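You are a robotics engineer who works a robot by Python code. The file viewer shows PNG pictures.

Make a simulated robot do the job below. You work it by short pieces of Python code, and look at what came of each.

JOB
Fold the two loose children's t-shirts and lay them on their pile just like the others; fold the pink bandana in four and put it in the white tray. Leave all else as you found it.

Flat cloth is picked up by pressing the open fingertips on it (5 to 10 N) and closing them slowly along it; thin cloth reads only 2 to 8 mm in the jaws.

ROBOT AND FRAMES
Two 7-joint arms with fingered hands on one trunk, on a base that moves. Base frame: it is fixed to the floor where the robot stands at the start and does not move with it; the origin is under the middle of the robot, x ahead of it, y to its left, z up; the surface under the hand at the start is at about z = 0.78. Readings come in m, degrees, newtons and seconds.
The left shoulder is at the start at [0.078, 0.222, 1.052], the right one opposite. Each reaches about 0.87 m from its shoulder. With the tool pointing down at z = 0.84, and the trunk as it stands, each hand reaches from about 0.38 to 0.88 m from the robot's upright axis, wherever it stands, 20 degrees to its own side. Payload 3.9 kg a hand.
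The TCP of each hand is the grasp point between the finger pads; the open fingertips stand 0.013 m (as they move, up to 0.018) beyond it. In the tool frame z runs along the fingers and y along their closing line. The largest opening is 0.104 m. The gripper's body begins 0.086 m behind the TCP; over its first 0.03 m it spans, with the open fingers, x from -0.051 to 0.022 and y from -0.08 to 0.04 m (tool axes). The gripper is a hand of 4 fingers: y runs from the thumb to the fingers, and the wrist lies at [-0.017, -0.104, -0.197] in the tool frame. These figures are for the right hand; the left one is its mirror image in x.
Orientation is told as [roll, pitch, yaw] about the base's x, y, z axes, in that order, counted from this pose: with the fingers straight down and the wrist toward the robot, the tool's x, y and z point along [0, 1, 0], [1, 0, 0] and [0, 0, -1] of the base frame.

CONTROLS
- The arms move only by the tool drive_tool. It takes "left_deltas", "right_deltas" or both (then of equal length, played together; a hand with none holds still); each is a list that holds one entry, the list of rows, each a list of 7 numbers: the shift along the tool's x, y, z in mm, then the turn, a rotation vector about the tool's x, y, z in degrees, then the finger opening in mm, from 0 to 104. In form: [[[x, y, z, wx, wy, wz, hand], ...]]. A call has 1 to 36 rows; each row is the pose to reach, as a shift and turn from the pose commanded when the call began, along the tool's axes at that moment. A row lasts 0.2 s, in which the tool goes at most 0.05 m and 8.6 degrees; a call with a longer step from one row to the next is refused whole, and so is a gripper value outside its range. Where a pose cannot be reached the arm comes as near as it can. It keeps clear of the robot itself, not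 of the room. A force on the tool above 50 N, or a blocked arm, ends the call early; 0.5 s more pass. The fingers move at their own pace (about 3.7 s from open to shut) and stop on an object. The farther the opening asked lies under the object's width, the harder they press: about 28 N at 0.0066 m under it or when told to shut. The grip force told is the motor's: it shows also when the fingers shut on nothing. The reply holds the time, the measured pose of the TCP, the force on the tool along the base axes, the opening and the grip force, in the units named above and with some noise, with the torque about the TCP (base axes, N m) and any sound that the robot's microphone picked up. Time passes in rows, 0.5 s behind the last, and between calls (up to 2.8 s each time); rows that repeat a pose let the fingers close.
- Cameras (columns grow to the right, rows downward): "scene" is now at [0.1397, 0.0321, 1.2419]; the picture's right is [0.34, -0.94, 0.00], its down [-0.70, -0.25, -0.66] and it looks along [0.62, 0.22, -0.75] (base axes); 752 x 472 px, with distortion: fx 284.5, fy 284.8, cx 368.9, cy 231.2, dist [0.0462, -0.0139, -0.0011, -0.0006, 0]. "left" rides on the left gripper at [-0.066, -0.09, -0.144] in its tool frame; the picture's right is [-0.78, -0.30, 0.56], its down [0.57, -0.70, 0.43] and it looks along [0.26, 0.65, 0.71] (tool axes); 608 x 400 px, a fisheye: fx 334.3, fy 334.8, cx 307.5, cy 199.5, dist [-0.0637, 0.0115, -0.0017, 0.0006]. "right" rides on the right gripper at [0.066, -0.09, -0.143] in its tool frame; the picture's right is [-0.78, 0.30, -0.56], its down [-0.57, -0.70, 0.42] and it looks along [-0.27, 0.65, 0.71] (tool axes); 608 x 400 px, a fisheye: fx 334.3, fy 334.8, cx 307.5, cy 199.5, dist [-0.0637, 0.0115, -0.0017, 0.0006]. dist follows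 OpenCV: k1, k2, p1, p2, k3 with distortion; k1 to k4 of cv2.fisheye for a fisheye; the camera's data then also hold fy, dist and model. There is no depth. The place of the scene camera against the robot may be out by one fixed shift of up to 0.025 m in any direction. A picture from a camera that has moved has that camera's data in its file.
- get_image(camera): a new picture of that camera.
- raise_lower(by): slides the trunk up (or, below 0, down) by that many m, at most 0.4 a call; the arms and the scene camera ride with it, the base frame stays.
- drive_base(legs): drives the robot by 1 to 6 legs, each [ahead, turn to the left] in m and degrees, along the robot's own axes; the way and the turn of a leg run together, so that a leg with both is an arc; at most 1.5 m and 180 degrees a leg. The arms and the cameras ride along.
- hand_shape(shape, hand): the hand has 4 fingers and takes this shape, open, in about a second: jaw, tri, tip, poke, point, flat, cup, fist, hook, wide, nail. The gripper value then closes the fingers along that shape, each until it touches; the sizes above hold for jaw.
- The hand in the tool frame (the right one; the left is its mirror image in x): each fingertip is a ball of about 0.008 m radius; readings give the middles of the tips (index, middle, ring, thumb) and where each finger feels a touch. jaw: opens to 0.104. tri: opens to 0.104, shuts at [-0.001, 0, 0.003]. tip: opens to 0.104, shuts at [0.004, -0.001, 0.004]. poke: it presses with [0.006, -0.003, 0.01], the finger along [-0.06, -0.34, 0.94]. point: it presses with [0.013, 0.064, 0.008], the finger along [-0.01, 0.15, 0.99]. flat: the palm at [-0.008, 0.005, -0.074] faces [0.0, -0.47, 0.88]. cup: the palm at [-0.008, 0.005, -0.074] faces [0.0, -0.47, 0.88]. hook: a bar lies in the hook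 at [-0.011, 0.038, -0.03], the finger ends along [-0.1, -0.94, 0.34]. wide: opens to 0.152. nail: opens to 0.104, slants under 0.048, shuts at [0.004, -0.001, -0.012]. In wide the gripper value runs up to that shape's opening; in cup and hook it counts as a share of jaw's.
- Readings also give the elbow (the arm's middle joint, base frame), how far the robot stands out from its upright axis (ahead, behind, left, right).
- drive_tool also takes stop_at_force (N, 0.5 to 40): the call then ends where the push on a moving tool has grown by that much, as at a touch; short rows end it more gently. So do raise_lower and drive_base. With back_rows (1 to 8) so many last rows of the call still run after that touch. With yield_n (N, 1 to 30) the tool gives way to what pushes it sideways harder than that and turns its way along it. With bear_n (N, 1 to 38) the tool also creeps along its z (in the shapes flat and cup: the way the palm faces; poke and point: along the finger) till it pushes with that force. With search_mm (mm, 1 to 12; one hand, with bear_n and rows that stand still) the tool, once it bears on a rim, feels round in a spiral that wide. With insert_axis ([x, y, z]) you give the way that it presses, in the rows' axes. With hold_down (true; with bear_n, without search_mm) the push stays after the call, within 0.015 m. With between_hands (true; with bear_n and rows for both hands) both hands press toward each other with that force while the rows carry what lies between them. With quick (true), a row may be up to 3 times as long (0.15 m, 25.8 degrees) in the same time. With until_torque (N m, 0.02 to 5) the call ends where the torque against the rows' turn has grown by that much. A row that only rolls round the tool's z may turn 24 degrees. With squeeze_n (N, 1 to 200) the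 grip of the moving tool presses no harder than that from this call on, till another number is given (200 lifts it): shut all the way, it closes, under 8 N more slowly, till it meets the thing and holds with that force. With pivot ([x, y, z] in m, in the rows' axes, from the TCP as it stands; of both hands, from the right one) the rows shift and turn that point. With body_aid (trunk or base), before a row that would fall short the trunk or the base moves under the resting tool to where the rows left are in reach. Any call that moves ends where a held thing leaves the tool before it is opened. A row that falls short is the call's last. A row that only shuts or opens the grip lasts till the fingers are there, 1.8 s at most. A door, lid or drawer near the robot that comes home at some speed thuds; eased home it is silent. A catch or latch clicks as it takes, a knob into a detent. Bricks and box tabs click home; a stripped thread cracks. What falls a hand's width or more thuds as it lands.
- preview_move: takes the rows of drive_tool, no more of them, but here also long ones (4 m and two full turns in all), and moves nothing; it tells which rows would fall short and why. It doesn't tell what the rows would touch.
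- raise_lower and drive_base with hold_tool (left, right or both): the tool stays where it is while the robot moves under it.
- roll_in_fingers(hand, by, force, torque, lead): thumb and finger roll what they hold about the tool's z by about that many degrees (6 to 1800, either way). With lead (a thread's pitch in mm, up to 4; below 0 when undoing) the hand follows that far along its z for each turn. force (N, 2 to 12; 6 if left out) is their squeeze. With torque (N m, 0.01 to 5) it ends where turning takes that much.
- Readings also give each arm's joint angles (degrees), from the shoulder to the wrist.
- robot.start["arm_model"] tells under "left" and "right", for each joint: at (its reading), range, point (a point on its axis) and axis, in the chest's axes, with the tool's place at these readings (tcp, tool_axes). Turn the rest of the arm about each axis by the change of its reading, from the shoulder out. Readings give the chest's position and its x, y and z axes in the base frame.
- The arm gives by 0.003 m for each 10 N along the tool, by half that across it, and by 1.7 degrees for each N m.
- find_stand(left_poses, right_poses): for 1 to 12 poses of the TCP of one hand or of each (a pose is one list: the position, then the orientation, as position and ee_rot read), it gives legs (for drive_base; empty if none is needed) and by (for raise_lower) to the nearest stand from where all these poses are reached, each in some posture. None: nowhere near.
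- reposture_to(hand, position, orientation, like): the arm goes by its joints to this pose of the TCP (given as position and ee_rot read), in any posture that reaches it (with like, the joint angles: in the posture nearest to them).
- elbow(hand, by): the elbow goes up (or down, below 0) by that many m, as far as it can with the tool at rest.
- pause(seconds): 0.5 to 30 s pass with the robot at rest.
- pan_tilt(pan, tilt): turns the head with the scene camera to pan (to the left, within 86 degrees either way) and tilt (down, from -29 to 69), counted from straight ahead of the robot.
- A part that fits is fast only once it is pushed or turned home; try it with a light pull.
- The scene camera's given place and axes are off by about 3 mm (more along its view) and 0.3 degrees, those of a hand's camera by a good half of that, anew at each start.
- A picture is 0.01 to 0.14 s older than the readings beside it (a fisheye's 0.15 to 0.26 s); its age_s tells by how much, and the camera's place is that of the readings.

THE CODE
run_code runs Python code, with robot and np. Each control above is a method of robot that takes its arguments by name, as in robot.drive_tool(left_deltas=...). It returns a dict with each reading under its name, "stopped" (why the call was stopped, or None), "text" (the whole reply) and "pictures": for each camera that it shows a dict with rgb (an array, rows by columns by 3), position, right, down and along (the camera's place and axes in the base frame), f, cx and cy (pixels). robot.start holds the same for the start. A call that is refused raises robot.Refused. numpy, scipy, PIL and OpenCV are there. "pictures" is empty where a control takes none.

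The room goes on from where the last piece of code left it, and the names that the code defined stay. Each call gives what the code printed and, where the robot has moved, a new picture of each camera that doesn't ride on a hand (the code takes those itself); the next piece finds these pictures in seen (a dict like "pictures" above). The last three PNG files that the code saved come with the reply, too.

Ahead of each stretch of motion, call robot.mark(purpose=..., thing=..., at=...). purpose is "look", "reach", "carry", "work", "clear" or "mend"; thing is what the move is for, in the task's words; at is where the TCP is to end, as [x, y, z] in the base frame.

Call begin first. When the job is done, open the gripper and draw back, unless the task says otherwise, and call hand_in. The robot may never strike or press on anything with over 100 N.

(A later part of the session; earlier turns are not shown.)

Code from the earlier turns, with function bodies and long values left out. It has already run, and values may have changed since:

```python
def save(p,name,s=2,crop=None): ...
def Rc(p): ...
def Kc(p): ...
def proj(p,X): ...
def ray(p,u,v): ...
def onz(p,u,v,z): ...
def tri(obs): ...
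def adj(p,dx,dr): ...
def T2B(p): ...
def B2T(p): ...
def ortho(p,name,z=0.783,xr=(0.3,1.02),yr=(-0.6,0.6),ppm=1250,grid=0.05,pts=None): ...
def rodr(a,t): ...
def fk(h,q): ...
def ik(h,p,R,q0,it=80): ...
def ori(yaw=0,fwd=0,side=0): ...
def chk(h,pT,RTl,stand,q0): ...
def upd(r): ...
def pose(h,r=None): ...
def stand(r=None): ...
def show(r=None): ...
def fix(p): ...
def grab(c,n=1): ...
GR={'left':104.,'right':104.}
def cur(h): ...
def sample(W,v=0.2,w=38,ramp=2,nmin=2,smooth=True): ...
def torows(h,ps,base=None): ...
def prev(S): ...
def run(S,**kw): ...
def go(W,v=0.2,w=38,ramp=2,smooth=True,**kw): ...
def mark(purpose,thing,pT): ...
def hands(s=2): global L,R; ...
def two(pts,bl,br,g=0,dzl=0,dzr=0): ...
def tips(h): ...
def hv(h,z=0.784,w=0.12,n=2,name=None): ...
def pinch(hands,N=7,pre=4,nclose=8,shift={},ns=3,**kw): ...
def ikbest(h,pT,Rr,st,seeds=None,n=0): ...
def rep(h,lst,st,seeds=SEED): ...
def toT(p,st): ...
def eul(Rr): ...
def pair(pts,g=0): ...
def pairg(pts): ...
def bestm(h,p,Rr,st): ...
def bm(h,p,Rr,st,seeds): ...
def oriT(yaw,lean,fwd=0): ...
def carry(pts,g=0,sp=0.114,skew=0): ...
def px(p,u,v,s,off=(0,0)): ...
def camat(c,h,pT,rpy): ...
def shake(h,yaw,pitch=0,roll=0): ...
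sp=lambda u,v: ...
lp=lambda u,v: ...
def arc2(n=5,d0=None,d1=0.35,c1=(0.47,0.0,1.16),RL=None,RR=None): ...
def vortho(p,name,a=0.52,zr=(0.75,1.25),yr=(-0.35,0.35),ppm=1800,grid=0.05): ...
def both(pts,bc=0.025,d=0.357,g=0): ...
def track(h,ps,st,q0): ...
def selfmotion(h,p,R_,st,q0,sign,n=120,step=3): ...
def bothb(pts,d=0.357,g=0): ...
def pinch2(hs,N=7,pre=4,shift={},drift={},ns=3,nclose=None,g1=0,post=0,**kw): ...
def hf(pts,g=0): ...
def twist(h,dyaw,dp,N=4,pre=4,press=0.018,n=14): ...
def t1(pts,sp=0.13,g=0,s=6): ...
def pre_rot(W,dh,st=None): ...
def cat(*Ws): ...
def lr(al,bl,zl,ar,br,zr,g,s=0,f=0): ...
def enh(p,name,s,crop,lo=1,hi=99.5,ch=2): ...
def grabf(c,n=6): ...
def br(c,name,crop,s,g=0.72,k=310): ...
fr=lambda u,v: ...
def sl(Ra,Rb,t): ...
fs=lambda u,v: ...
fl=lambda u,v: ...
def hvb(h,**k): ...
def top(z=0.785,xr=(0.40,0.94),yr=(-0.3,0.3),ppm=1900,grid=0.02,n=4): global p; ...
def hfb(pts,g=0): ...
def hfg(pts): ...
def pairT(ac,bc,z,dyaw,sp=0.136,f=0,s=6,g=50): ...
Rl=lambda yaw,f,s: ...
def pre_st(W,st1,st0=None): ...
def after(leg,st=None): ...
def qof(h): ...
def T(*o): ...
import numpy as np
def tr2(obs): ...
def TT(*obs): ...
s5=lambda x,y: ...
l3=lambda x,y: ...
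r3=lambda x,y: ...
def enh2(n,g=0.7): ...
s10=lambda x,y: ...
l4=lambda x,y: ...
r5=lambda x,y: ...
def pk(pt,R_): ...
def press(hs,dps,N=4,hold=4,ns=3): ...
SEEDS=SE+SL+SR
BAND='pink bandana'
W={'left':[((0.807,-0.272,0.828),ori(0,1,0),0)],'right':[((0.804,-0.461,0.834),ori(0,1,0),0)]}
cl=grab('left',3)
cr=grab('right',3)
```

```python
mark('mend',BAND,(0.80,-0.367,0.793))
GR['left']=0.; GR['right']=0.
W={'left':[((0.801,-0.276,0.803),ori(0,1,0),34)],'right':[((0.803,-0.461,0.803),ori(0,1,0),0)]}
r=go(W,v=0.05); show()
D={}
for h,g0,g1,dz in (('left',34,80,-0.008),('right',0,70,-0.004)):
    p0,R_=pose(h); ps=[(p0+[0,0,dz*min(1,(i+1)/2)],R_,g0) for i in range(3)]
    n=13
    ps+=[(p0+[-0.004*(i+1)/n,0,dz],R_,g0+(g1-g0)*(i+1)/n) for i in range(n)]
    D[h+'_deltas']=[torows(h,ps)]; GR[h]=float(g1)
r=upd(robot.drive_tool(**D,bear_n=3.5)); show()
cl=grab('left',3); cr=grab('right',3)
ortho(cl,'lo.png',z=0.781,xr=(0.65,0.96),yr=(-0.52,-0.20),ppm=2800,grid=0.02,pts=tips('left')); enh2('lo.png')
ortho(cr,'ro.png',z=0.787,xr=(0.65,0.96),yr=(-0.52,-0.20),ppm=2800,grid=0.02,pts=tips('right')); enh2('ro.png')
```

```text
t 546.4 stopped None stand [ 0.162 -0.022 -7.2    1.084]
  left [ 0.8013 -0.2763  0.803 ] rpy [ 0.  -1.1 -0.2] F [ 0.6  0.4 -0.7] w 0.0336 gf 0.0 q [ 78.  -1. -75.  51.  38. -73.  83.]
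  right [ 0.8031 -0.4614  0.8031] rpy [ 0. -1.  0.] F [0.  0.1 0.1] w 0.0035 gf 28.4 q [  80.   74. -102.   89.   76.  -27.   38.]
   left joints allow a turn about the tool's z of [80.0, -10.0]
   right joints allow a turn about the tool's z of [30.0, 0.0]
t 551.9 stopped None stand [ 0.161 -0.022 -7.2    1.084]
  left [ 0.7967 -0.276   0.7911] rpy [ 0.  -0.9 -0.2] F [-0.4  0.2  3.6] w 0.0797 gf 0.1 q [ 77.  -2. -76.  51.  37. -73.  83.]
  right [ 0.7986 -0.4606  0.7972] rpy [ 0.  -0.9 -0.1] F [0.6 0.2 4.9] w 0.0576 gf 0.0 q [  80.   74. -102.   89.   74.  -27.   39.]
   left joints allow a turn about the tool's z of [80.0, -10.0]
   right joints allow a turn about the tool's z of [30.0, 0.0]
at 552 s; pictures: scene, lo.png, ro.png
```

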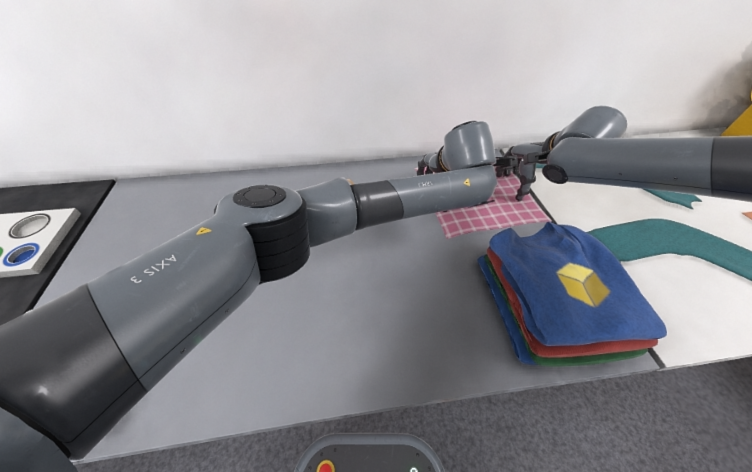

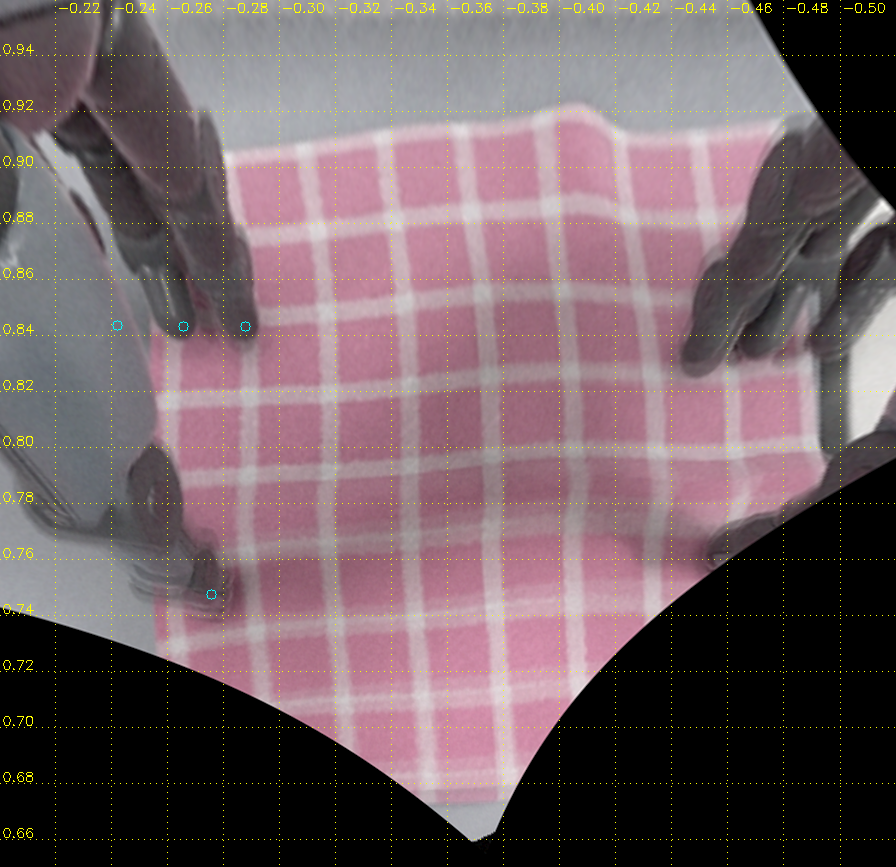

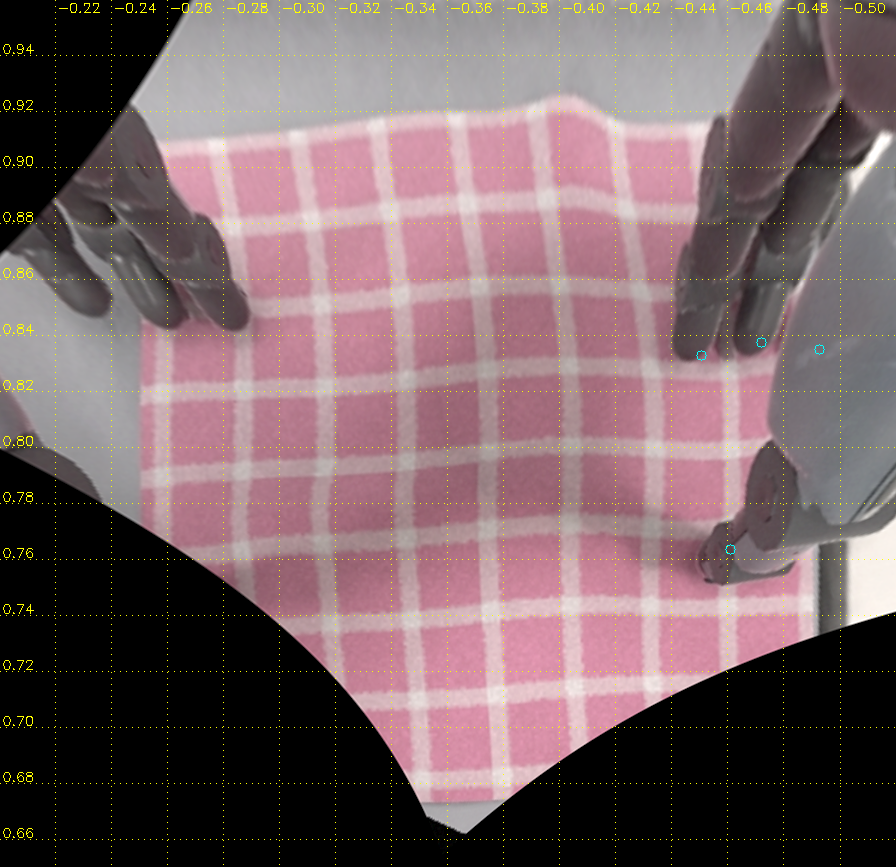

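```python
st=stand()
for nm,(a_,z_,f_) in {'far pinch':(0.855,0.795,-2),'top':(0.75,0.89,12),'near end':(0.645,0.805,25),'near pinch':(0.645,0.795,2),'far end':(0.855,0.805,-25)}.items():
    print(nm,bm('left',np.array((a_,0.07,z_)),ori(0,f_,0),st,SEEDS),bm('right',np.array((a_,-0.125,z_)),ori(0,f_,0),st,SEEDS))
pl_,Rl_=pose('left'); pr_,Rr2=pose('right')
W={'left':[(pl_+[0,0.11,0],Rl_,80),(pl_+[-0.004,0.22,0],Rl_,80),(pl_+[-0.035,0.335,0],Rl_,80)],
   'right':[(pr_+[0,0.105,0],Rr2,60),(pr_+[-0.008,0.215,0],Rr2,60),(pr_+[-0.043,0.330,0],Rr2,60)]}
GR['right']=60.
S=sample(W,v=0.1); r=prev(S)
```

```text
far pinch (48, [66, 57, -78, 96, 47, -60, 74]) (57, [75, 35, -81, 79, 51, -58, 66])
top (21, [20, 21, -23, 123, -2, -94, 39]) (29, [40, 30, -44, 115, 13, -86, 55])
near end (10, [-17, 16, -35, 134, -37, -64, 44]) (18, [-4, 14, -44, 126, -31, -64, 41])
near pinch (11, [2, 23, -32, 133, -6, -94, 44]) (21, [14, 15, -41, 123, -4, -92, 40])
far end (51, [88, 47, -96, 73, 93, -63, 51]) (39, [89, 16, -89, 42, 94, -68, 36])
19 rows; every row is in reach
left fingertips at the last pose, as now bent (base frame): [[0.754, 0.293, 0.785], [0.748, 0.313, 0.785], [0.741, 0.336, 0.788], [0.654, 0.272, 0.786]]
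right fingertips at the last pose, as now bent (base frame): [[0.796, 0.13, 0.791], [0.803, 0.109, 0.791], [0.811, 0.088, 0.794], [0.715, 0.092, 0.791]]
at 552 s; pictures: scene
```

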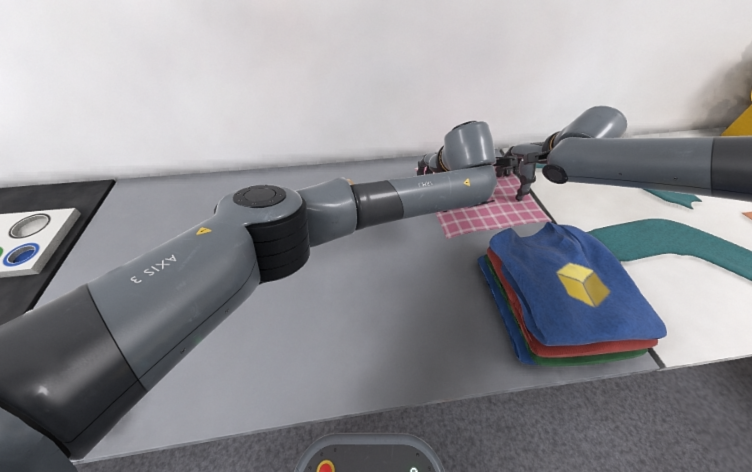

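```python
for bc,dz in ((-0.03,0),(-0.09,0),(-0.09,0.1)):
  st=list(stand()); st[3]+=dz; print(bc,dz)
  for nm,(a_,z_,f_) in {'far pinch':(0.865,0.795,-2),'top':(0.76,0.89,12),'near end':(0.655,0.805,25),'stroke':(0.61,0.805,8)}.items():
    print('  ',nm,bm('left',np.array((a_,bc+0.097,z_)),ori(0,f_,0),st,SEEDS),bm('right',np.array((a_,bc-0.097,z_)),ori(0,f_,0),st,SEEDS))
```

```text
-0.03 0
   far pinch (51, [67, 55, -78, 93, 48, -60, 73]) (57, [81, 34, -90, 77, 57, -52, 68])
   top (22, [22, 20, -23, 121, -2, -93, 39]) (31, [44, 34, -47, 113, 16, -84, 58])
   near end (12, [-15, 16, -35, 132, -36, -64, 44]) (20, [-2, 14, -43, 124, -30, -64, 41])
   stroke (4, [-4, 27, -38, 140, -16, -90, 49]) (12, [7, 21, -46, 132, -12, -89, 44])
-0.09 0
   far pinch (55, [75, 48, -87, 89, 50, -60, 79]) (61, [73, 41, -81, 79, 54, -54, 60])
   top (23, [42, 45, -48, 121, 16, -90, 72]) (29, [29, 19, -27, 113, 6, -86, 34])
   near end (18, [-8, 12, -42, 126, -42, -70, 49]) (15, [-6, 19, -35, 129, -21, -60, 36])
   stroke (10, [3, 19, -46, 134, -22, -95, 52]) (8, [3, 29, -37, 136, -3, -84, 41])
-0.09 0.1
   far pinch (61, [64, 40, -85, 78, 40, -54, 81]) (56, [69, 33, -90, 68, 49, -42, 65])
   top (34, [18, 19, -36, 110, -11, -80, 51]) (36, [22, 24, -35, 108, 3, -71, 41])
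   near end (32, [-11, 17, -44, 112, -49, -57, 66]) (30, [-13, 16, -34, 114, -30, -42, 43])
   stroke (23, [-9, 17, -46, 121, -30, -76, 54]) (20, [-6, 26, -39, 124, -12, -66, 41])
at 552 s; pictures: none, as the robot has not moved
```

```python
W={'left':[(pl_+[0,0.10,0],Rl_,80),(pl_+[-0.004,0.20,0],Rl_,80),(pl_+[-0.030,0.298,0],Rl_,80)],
   'right':[(pr_+[0,0.096,0],Rr2,60),(pr_+[-0.008,0.196,0],Rr2,60),(pr_+[-0.038,0.294,0],Rr2,60)]}
S=sample(W,v=0.1)
mark('carry',BAND,(0.764,-0.072,0.794))
r=run(S,bear_n=3.5); show()
cl=grab('left',3); cr=grab('right',3)
ortho(cl,'lo.png',z=0.781,xr=(0.60,0.92),yr=(-0.24,0.09),ppm=2700,grid=0.02,pts=tips('left')); enh2('lo.png')
top(z=0.781,xr=(0.58,0.94),yr=(-0.28,0.12),ppm=2400)
```

```text
STOP stopped in row 8 (right hand): the held thing left the tool; the commanded pose is now the measured one
t 554.3 stopped stopped in row 8 (right hand): the held thing left the tool; the commanded pose is now the measured one stand [ 0.162 -0.024 -7.2    1.084]
  left [ 0.7949 -0.1667  0.7908] rpy [ 0.  -0.7 -0.2] F [0.6 0.5 1.1] w 0.0813 gf 0.1 q [ 65.  21. -71.  82.  31. -80.  84.]
  right [ 0.7984 -0.3531  0.7968] rpy [ 0.2 -1.  -0. ] F [-0.7  0.4  2.6] w 0.0634 gf 0.0 q [ 77.  70. -97.  99.  55. -36.  61.]
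   left joints allow a turn about the tool's z of [110.0, -40.0]
   right joints allow a turn about the tool's z of [40.0, -20.0]
   stopped in row 8 (right hand) the held thing left the tool; the commanded pose is now the measured one
at 555 s; pictures: scene, lo.png, o.png
```

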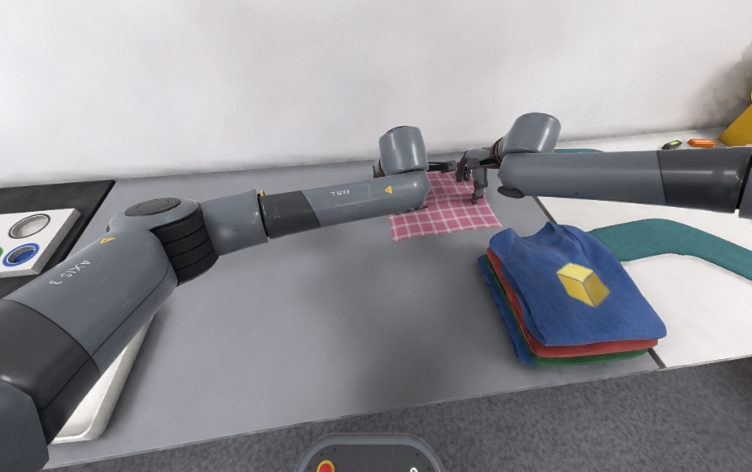

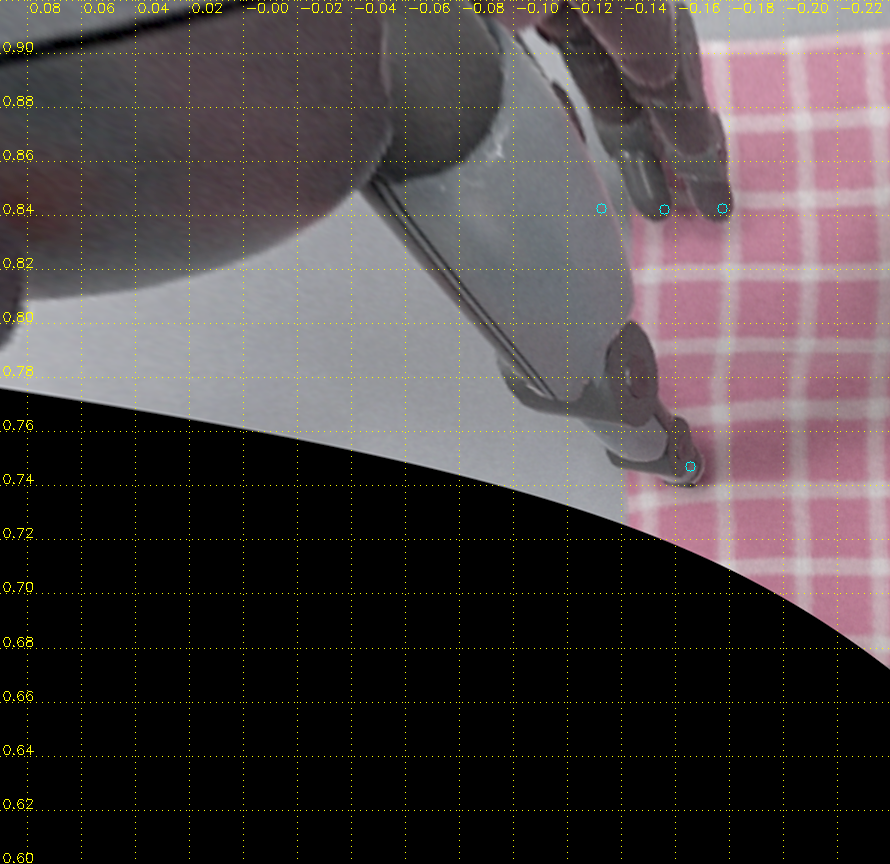

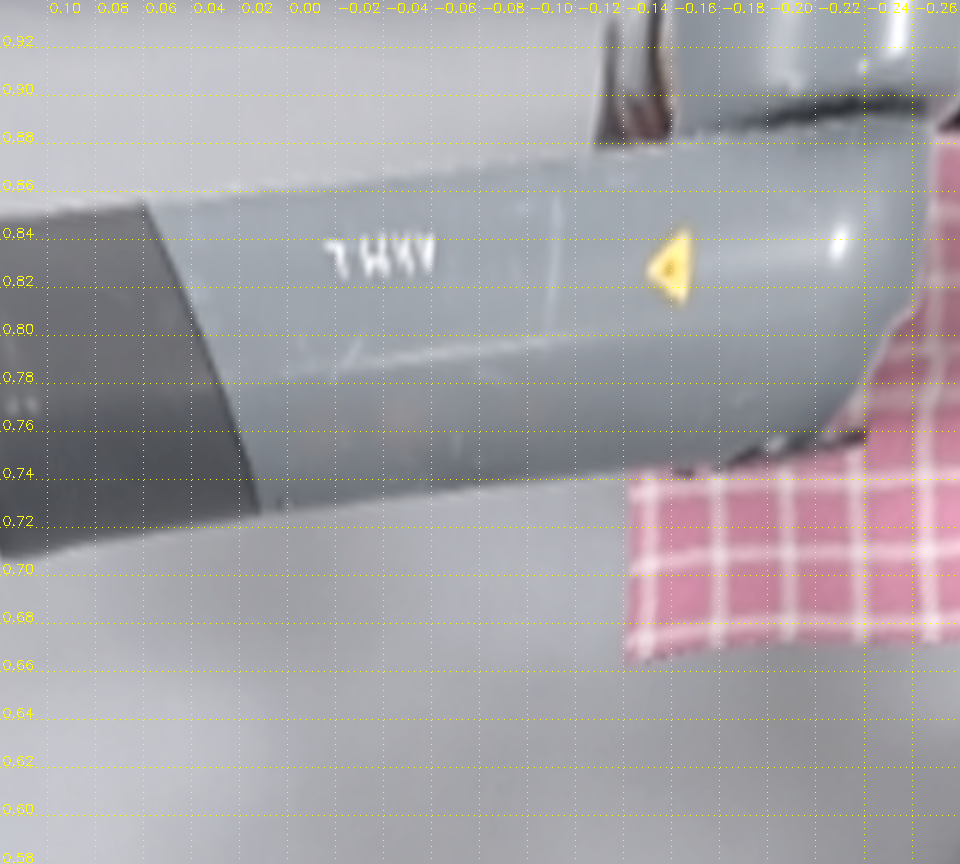

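```python
GR['left']=81.; GR['right']=63.
a1,Rl_=pose('left'); a2,Rr2=pose('right')
W={'left':[((0.792,-0.076,a1[2]),Rl_,81),((0.767,0.022,a1[2]),Rl_,81)],
   'right':[((0.790,-0.265,a2[2]),Rr2,63),((0.761,-0.167,a2[2]),Rr2,63)]}
S=sample(W,v=0.1)
r=run(S,bear_n=3.5); show()
cl=grab('left',3); cr=grab('right',3)
ortho(cl,'lo.png',z=0.781,xr=(0.60,0.92),yr=(-0.24,0.09),ppm=2700,grid=0.02,pts=tips('left')); enh2('lo.png')
ortho(cr,'ro.png',z=0.787,xr=(0.60,0.92),yr=(-0.24,0.09),ppm=2700,grid=0.02,pts=tips('right')); enh2('ro.png')
top(z=0.781,xr=(0.58,0.94),yr=(-0.28,0.12),ppm=2400)
```

```text
t 557.6 stopped None stand [ 0.162 -0.022 -7.2    1.084]
  left [0.7682 0.0224 0.7901] rpy [-0.3 -0.8 -0.3] F [ 0.4 -0.5  4. ] w 0.081 gf 0.0 q [ 47.  53. -62. 113.  29. -77.  79.]
  right [ 0.761  -0.1666  0.7964] rpy [ 0.1 -0.6 -0. ] F [-0.3 -0.3  3.9] w 0.0653 gf 0.1 q [ 76.  55. -91. 109.  41. -57.  83.]
   left joints allow a turn about the tool's z of [230.0, -40.0]
   right joints allow a turn about the tool's z of [50.0, -40.0]
at 558 s; pictures: scene, lo.png, ro.png, o.png
```

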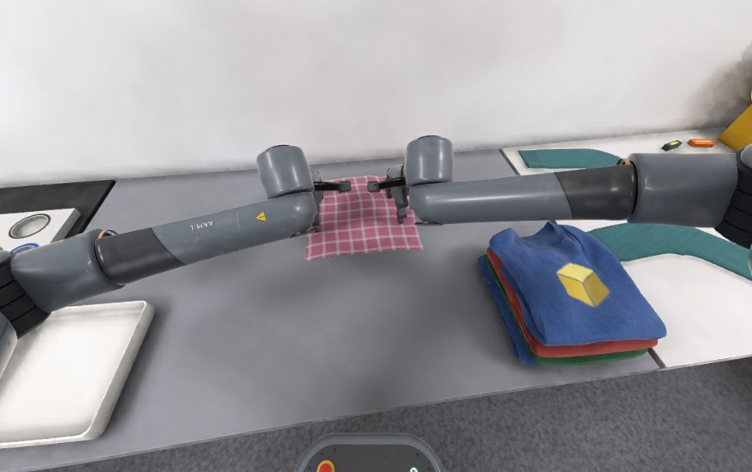

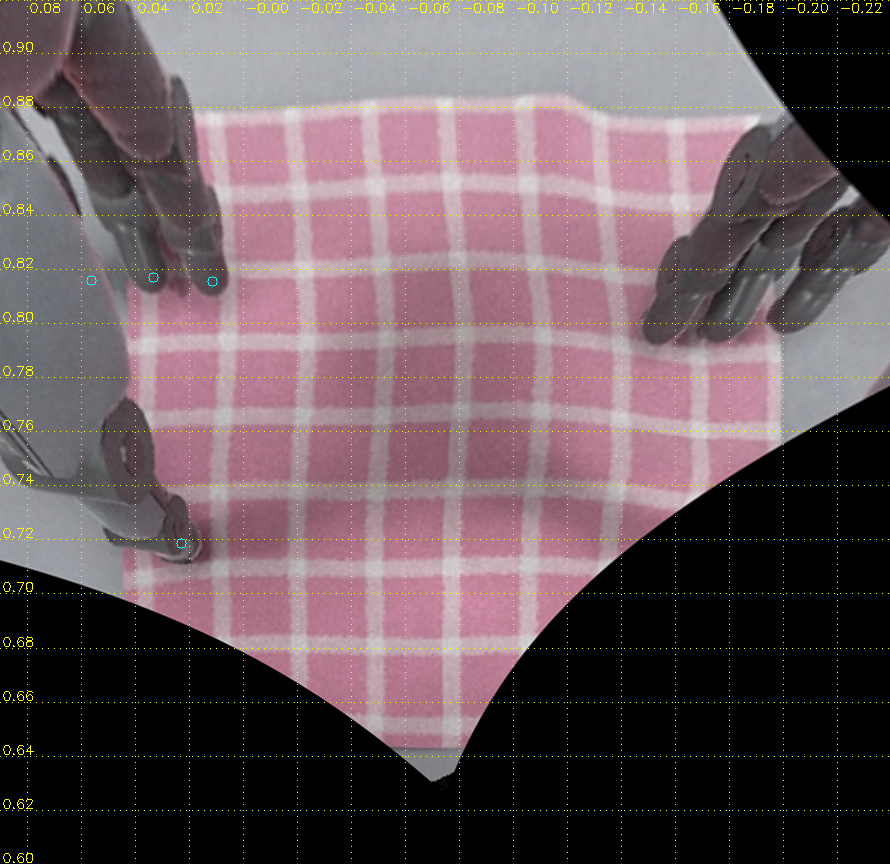

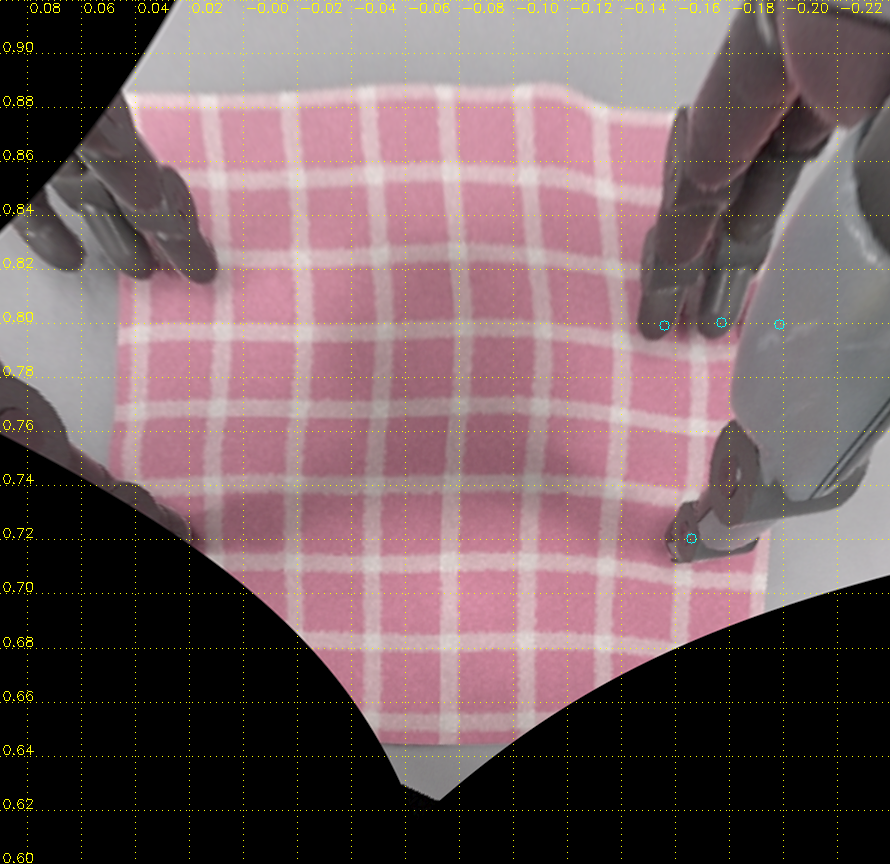

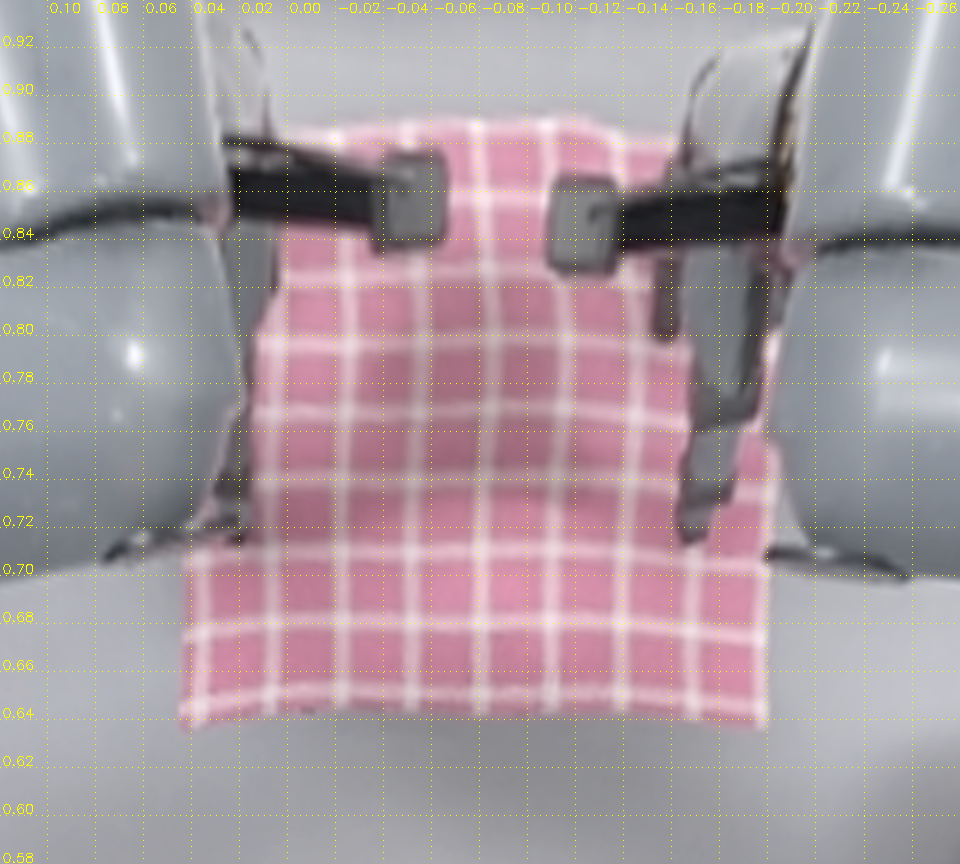

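```python
a1,Rl_=pose('left'); a2,Rr2=pose('right')
W={'left':[(a1+[0.002,0,0.028],Rl_,78),((0.82,0.019,0.83),ori(0,0,0),58),((0.849,0.018,0.816),ori(0,0,0),52)],
   'right':[(a2+[0.002,0,0.028],Rr2,63),((0.815,-0.171,0.836),ori(0,0,0),54),((0.847,-0.173,0.822),ori(0,0,0),52)]}
S=sample(W,v=0.08); r=prev(S)
if 'every row' in r['text']:
    mark('reach',BAND,(0.848,-0.077,0.819))
    r=run(S); show()
    hv('left',z=0.781,w=0.09); hv('right',z=0.787,w=0.09); enh2('lo.png'); enh2('ro.png')
    top(z=0.781,xr=(0.58,0.94),yr=(-0.28,0.12),ppm=2400)
```

```text
9 rows; every row is in reach
left fingertips at the last pose, as now bent (base frame): [[0.85, 0.282, 0.809], [0.846, 0.304, 0.809], [0.838, 0.325, 0.812], [0.756, 0.263, 0.81]]
right fingertips at the last pose, as now bent (base frame): [[0.894, 0.116, 0.817], [0.901, 0.096, 0.818], [0.907, 0.075, 0.821], [0.822, 0.082, 0.817]]
t 559.8 stopped None stand [ 0.163 -0.022 -7.2    1.087]
  left [0.8492 0.0186 0.8131] rpy [-0.   0.2  0.1] F [ 0.1  0.4 -0.4] w 0.0522 gf 0.0 q [ 55.  46. -60.  95.  36. -73.  69.]
  right [ 0.8478 -0.1726  0.8207] rpy [ 0.2 -0.4  0. ] F [0.  0.  0.4] w 0.0518 gf 0.1 q [ 80.  45. -89.  88.  53. -52.  70.]
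   left joints allow a turn about the tool's z of [110.0, -40.0]
   right joints allow a turn about the tool's z of [40.0, -80.0]
at 560 s; pictures: scene, lo.png, ro.png, o.png
```

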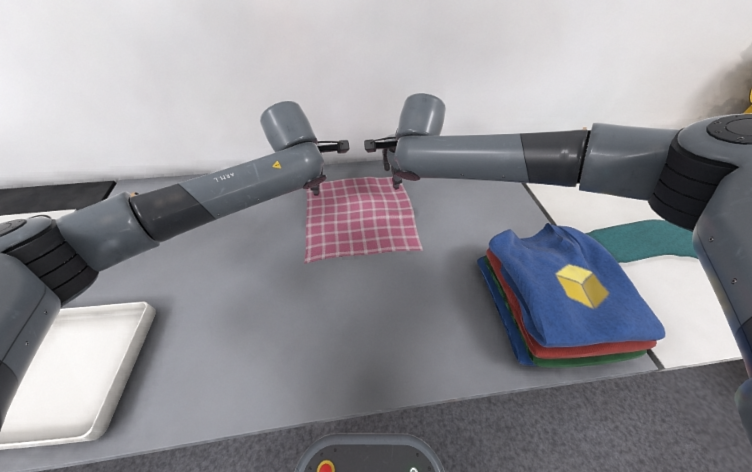

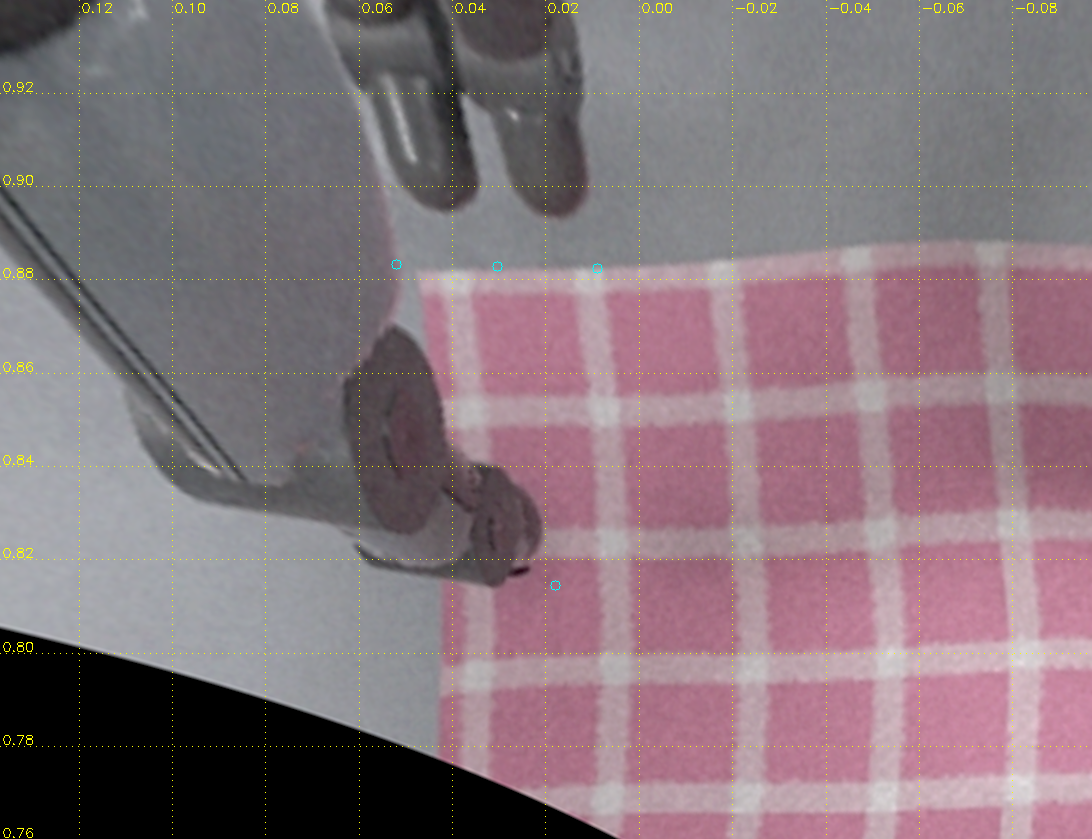

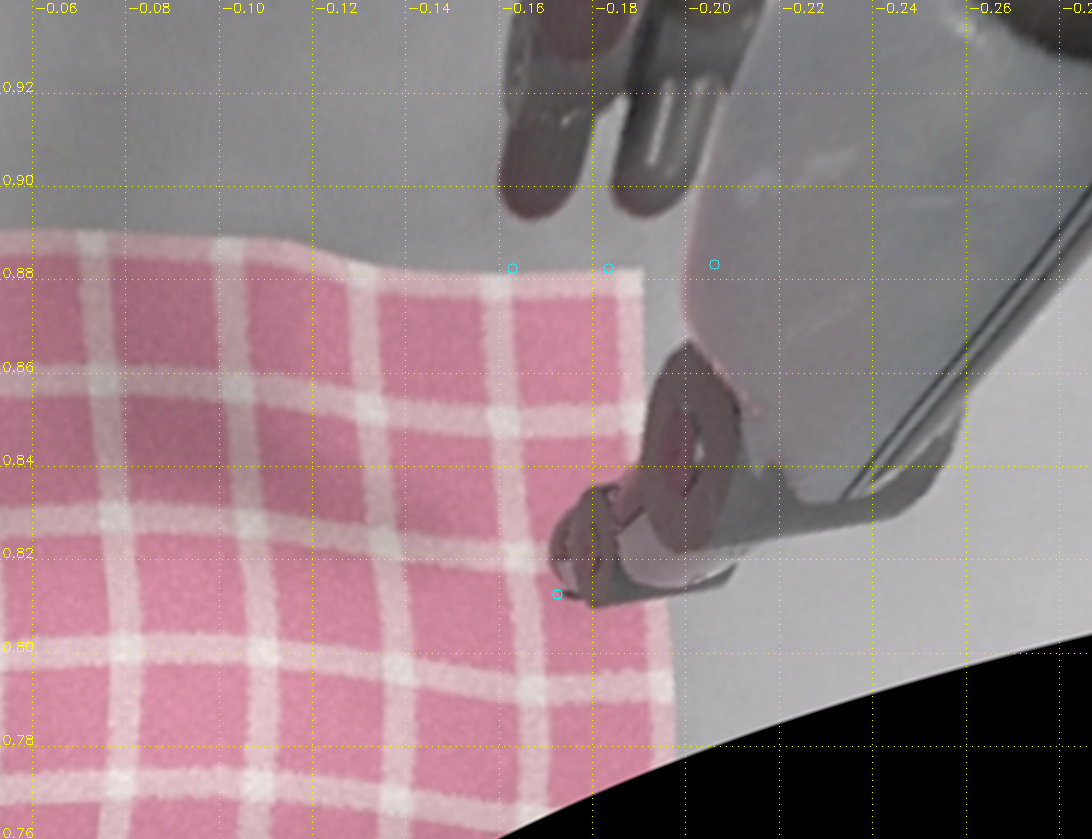

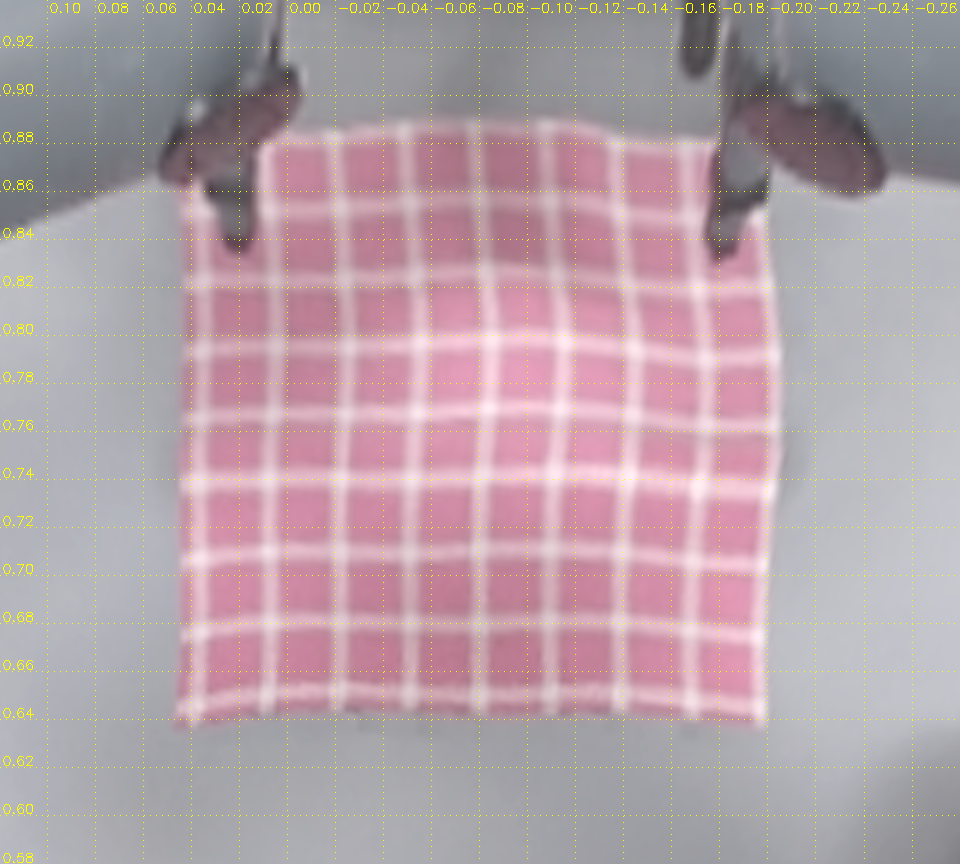

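```python
r=pinch2(['left','right'],N=8,shift={'left':(0.004,0,-0.018),'right':(0.004,0.004,-0.019)},pre=6,post=1,nclose=14)
show(); hands(1.5)
print(np.round(tips('left'),4),np.round(tips('right'),4))
```

```text
t 563.7 stopped stopped in row 11 (left hand): the held thing left the tool; the commanded pose is now the measured one stand [ 0.162 -0.022 -7.2    1.087]
  left [0.8559 0.0188 0.7912] rpy [-0.3 -0.3  0.2] F [1.4 0.1 4.7] w 0.0314 gf 0.1 q [ 54.  44. -61.  92.  33. -70.  70.]
  right [ 0.8538 -0.1691  0.7946] rpy [-0.1 -0.7 -0.1] F [0.3 0.4 1.2] w 0.0179 gf 9.8 q [ 77.  42. -89.  84.  50. -50.  70.]
   left_mean force [1.34, 0.48, 7.91]
   right_mean force [0.34, 0.22, 7.44]
   right_touch [[0.0115, 0.0127, 0.0114], None, None, None]
   left joints allow a turn about the tool's z of [110.0, -30.0]
   right joints allow a turn about the tool's z of [40.0, -80.0]
   stopped in row 11 (left hand) the held thing left the tool; the commanded pose is now the measured one
[[0.8834 0.01   0.7864]
 [0.8811 0.0303 0.7871]
 [0.8803 0.0507 0.7904]
 [0.8327 0.0192 0.7874]] [[ 0.8676 -0.1613  0.7925]
 [ 0.8697 -0.1798  0.7922]
 [ 0.8689 -0.2006  0.7957]
 [ 0.8484 -0.1682  0.7946]]
at 564 s; pictures: scene, l.png, r.png
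```

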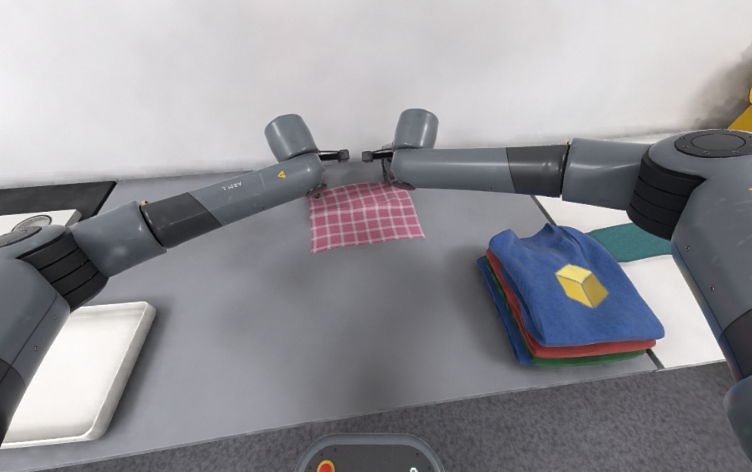

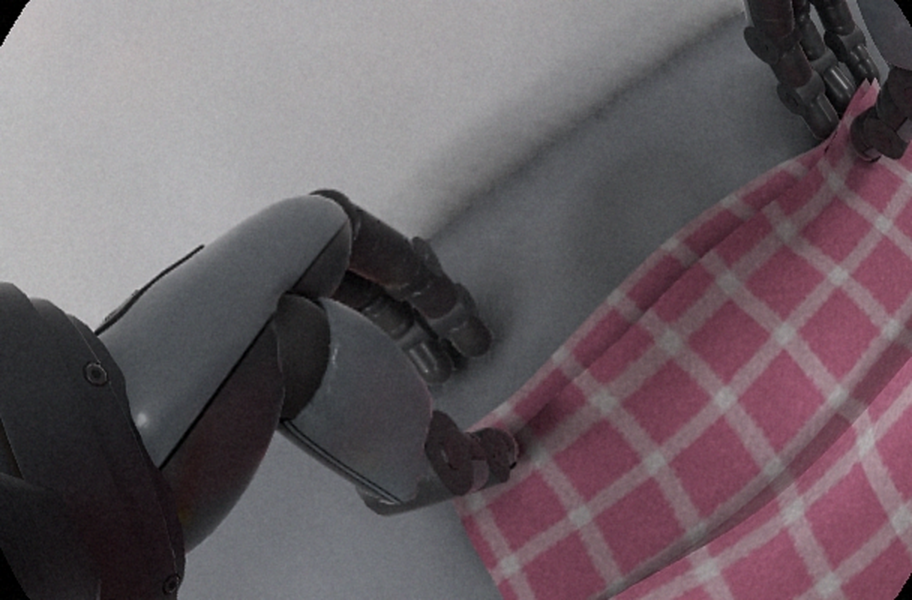

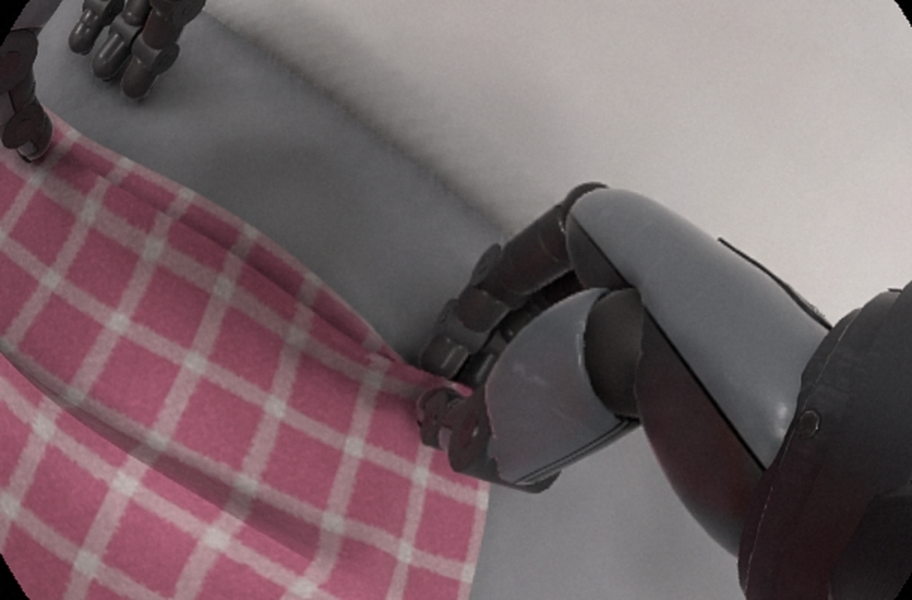

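```python
print(r['text'][:1500])
cl=grab('left',3); cr=grab('right',3)
ortho(cl,'lo.png',z=0.781,xr=(0.70,0.92),yr=(-0.22,0.08),ppm=3400,grid=0.02,pts=tips('left')); enh2('lo.png')
ortho(cr,'ro.png',z=0.787,xr=(0.70,0.92),yr=(-0.22,0.08),ppm=3400,grid=0.02,pts=tips('right')); enh2('ro.png')
top(z=0.781,xr=(0.58,0.94),yr=(-0.28,0.12),ppm=2400)
```

```text
t: 563.7
left_position: [0.8092, 0.2796, 0.7912]
left_ee_rot: [-0.3, -0.3, 18.0]
left_contact_force: [1.3, 0.5, 4.7]
left_mean force: [1.34, 0.48, 7.91]
left_torque: [-0.09, 0.1, -0.03]
left_grip_width: 0.0314
left_grip_force: 0.1
left_shape: jaw
left_fingertips: [[-0.0089, 0.0274, 0.005], [0.0114, 0.0252, 0.0042], [0.0318, 0.0245, 0.0008], [0.0005, -0.0233, 0.0037]]
left_joint angles: [53.7, 44.2, -60.9, 92.1, 33.4, -70.2, 69.6]
left_elbow: [0.4028, 0.4459, 0.986]
right_position: [0.8646, 0.1, 0.7946]
right_ee_rot: [-0.1, -0.7, 17.7]
right_contact_force: [0.2, 0.5, 1.2]
right_mean force: [0.34, 0.22, 7.44]
right_torque: [-0.02, 0.0, -0.03]
right_grip_width: 0.0179
right_grip_force: 9.8
right_shape: jaw
right_fingertips: [[0.0078, 0.0138, 0.0023], [-0.0107, 0.0159, 0.0026], [-0.0315, 0.0152, -0.0009], [0.0009, -0.0054, -0.0001]]
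right_touch: [[0.0115, 0.0127, 0.0114], -, -, -]
right_joint angles: [77.4, 41.9, -89.2, 84.4, 50.2, -50.4, 70.3]
right_elbow: [0.572, -0.228, 1.0741]
left joints allow a turn about the tool's z of: [110.0, -30.0]
right joints allow a turn about the tool's z of: [40.0, -80.0]
trunk travel left (down, up): [-0.54, 0.4]
robot x, y, heading: [0.1571, 0.0245, 10.6]
stands out: [0.76, 0.24, 0.44, 0.4]
chest position: [0.1613, 0.0284, 1.0874]
chest axes: [[0.9841, 0.1775, 0.0001], [-0.1775, 0.9841, 0.0001], [-0.0001, -0.0001, 1.0]]
head pan, tilt: [0.0, 50.0]
stopped in row 11 (left hand): the held thing left the tool; the commanded pose is now the measured
at 564 s; pictures: lo.png, ro.png, o.png
```

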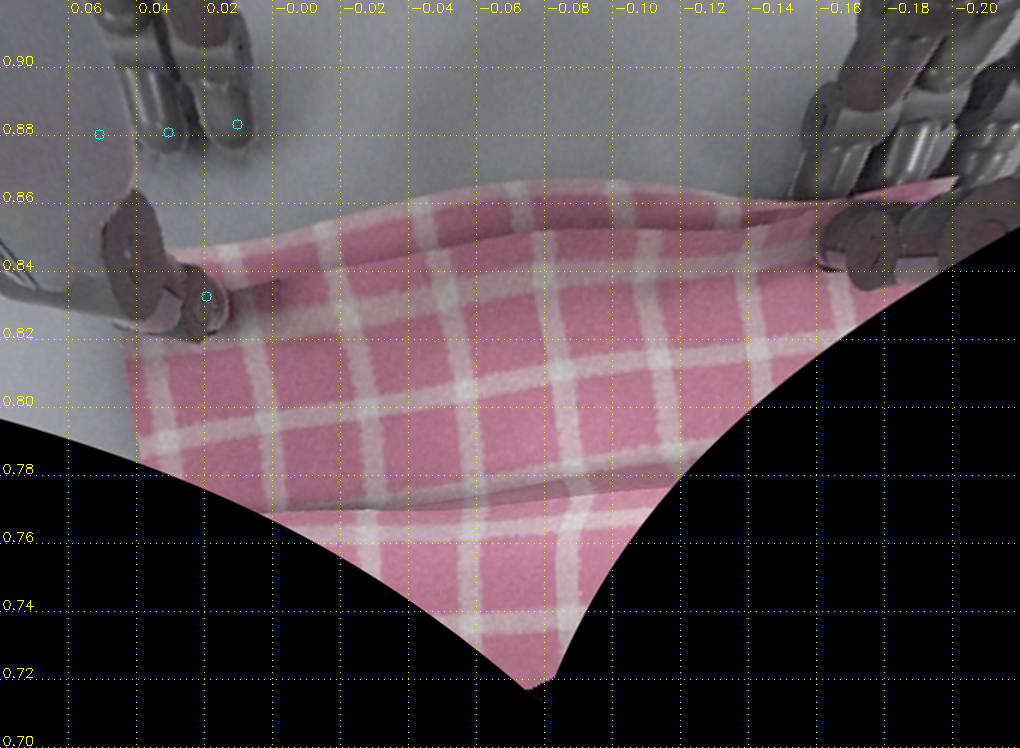

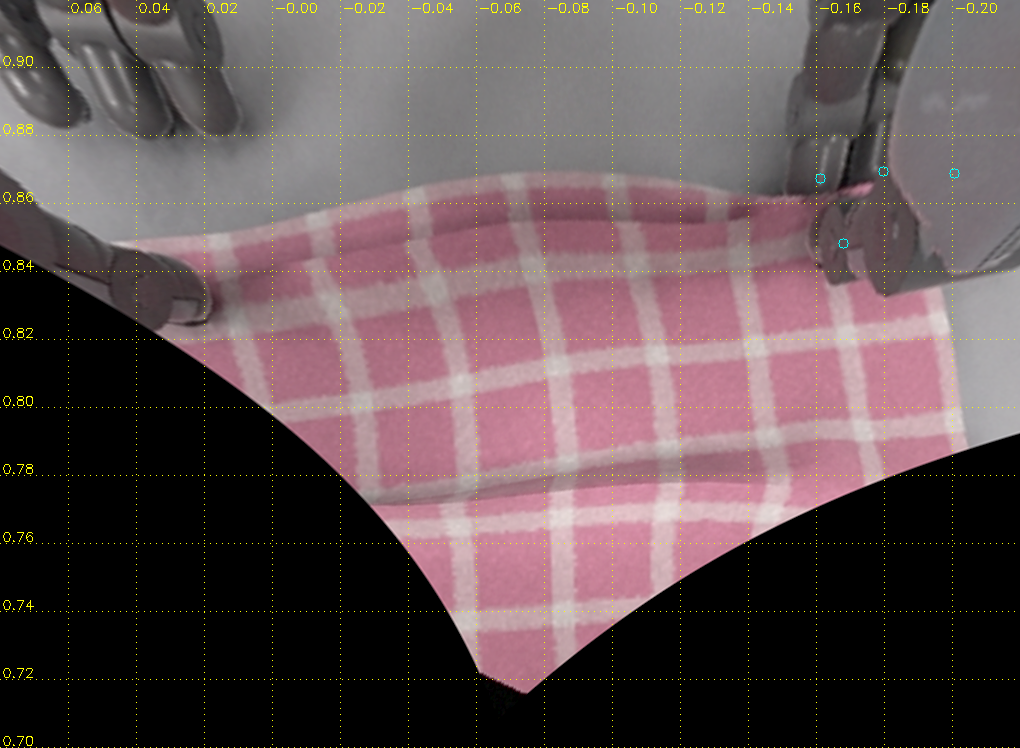

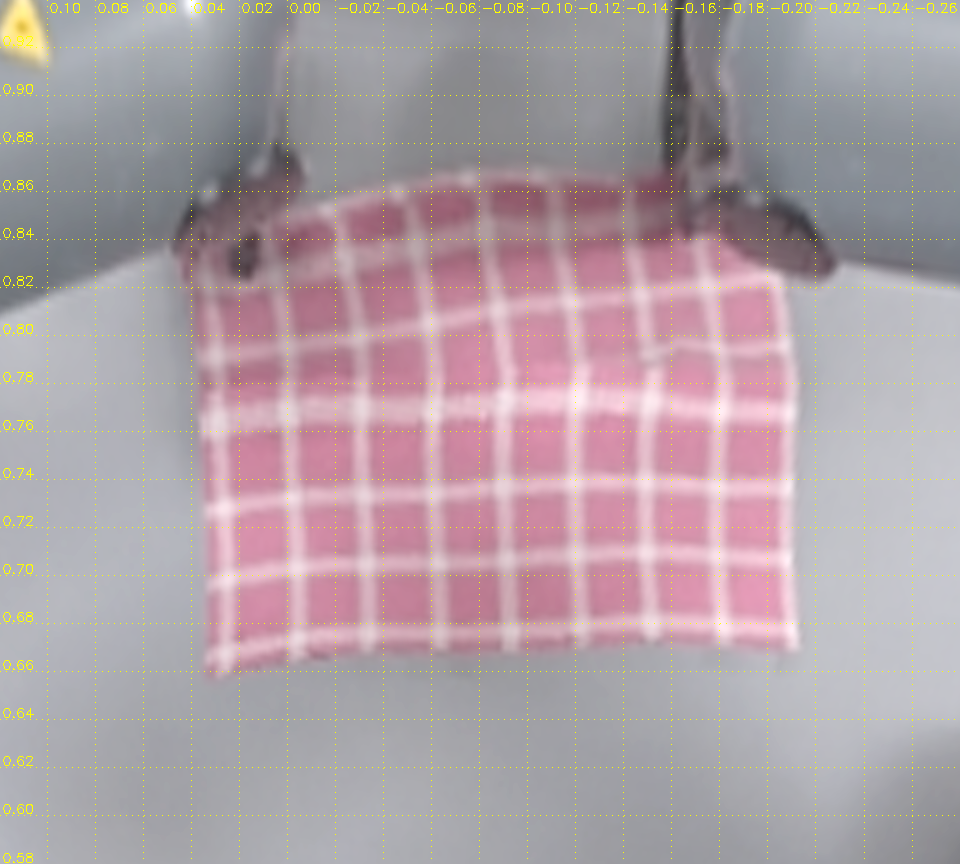

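```python
br(cl,'l.png',(470,20,608,150),7); br(cr,'r.png',(200,190,360,320),6)
im=br(cl,'s.png',(270,190,450,350),5.5)
```

```text
at 564 s; pictures: l.png, r.png, s.png
```

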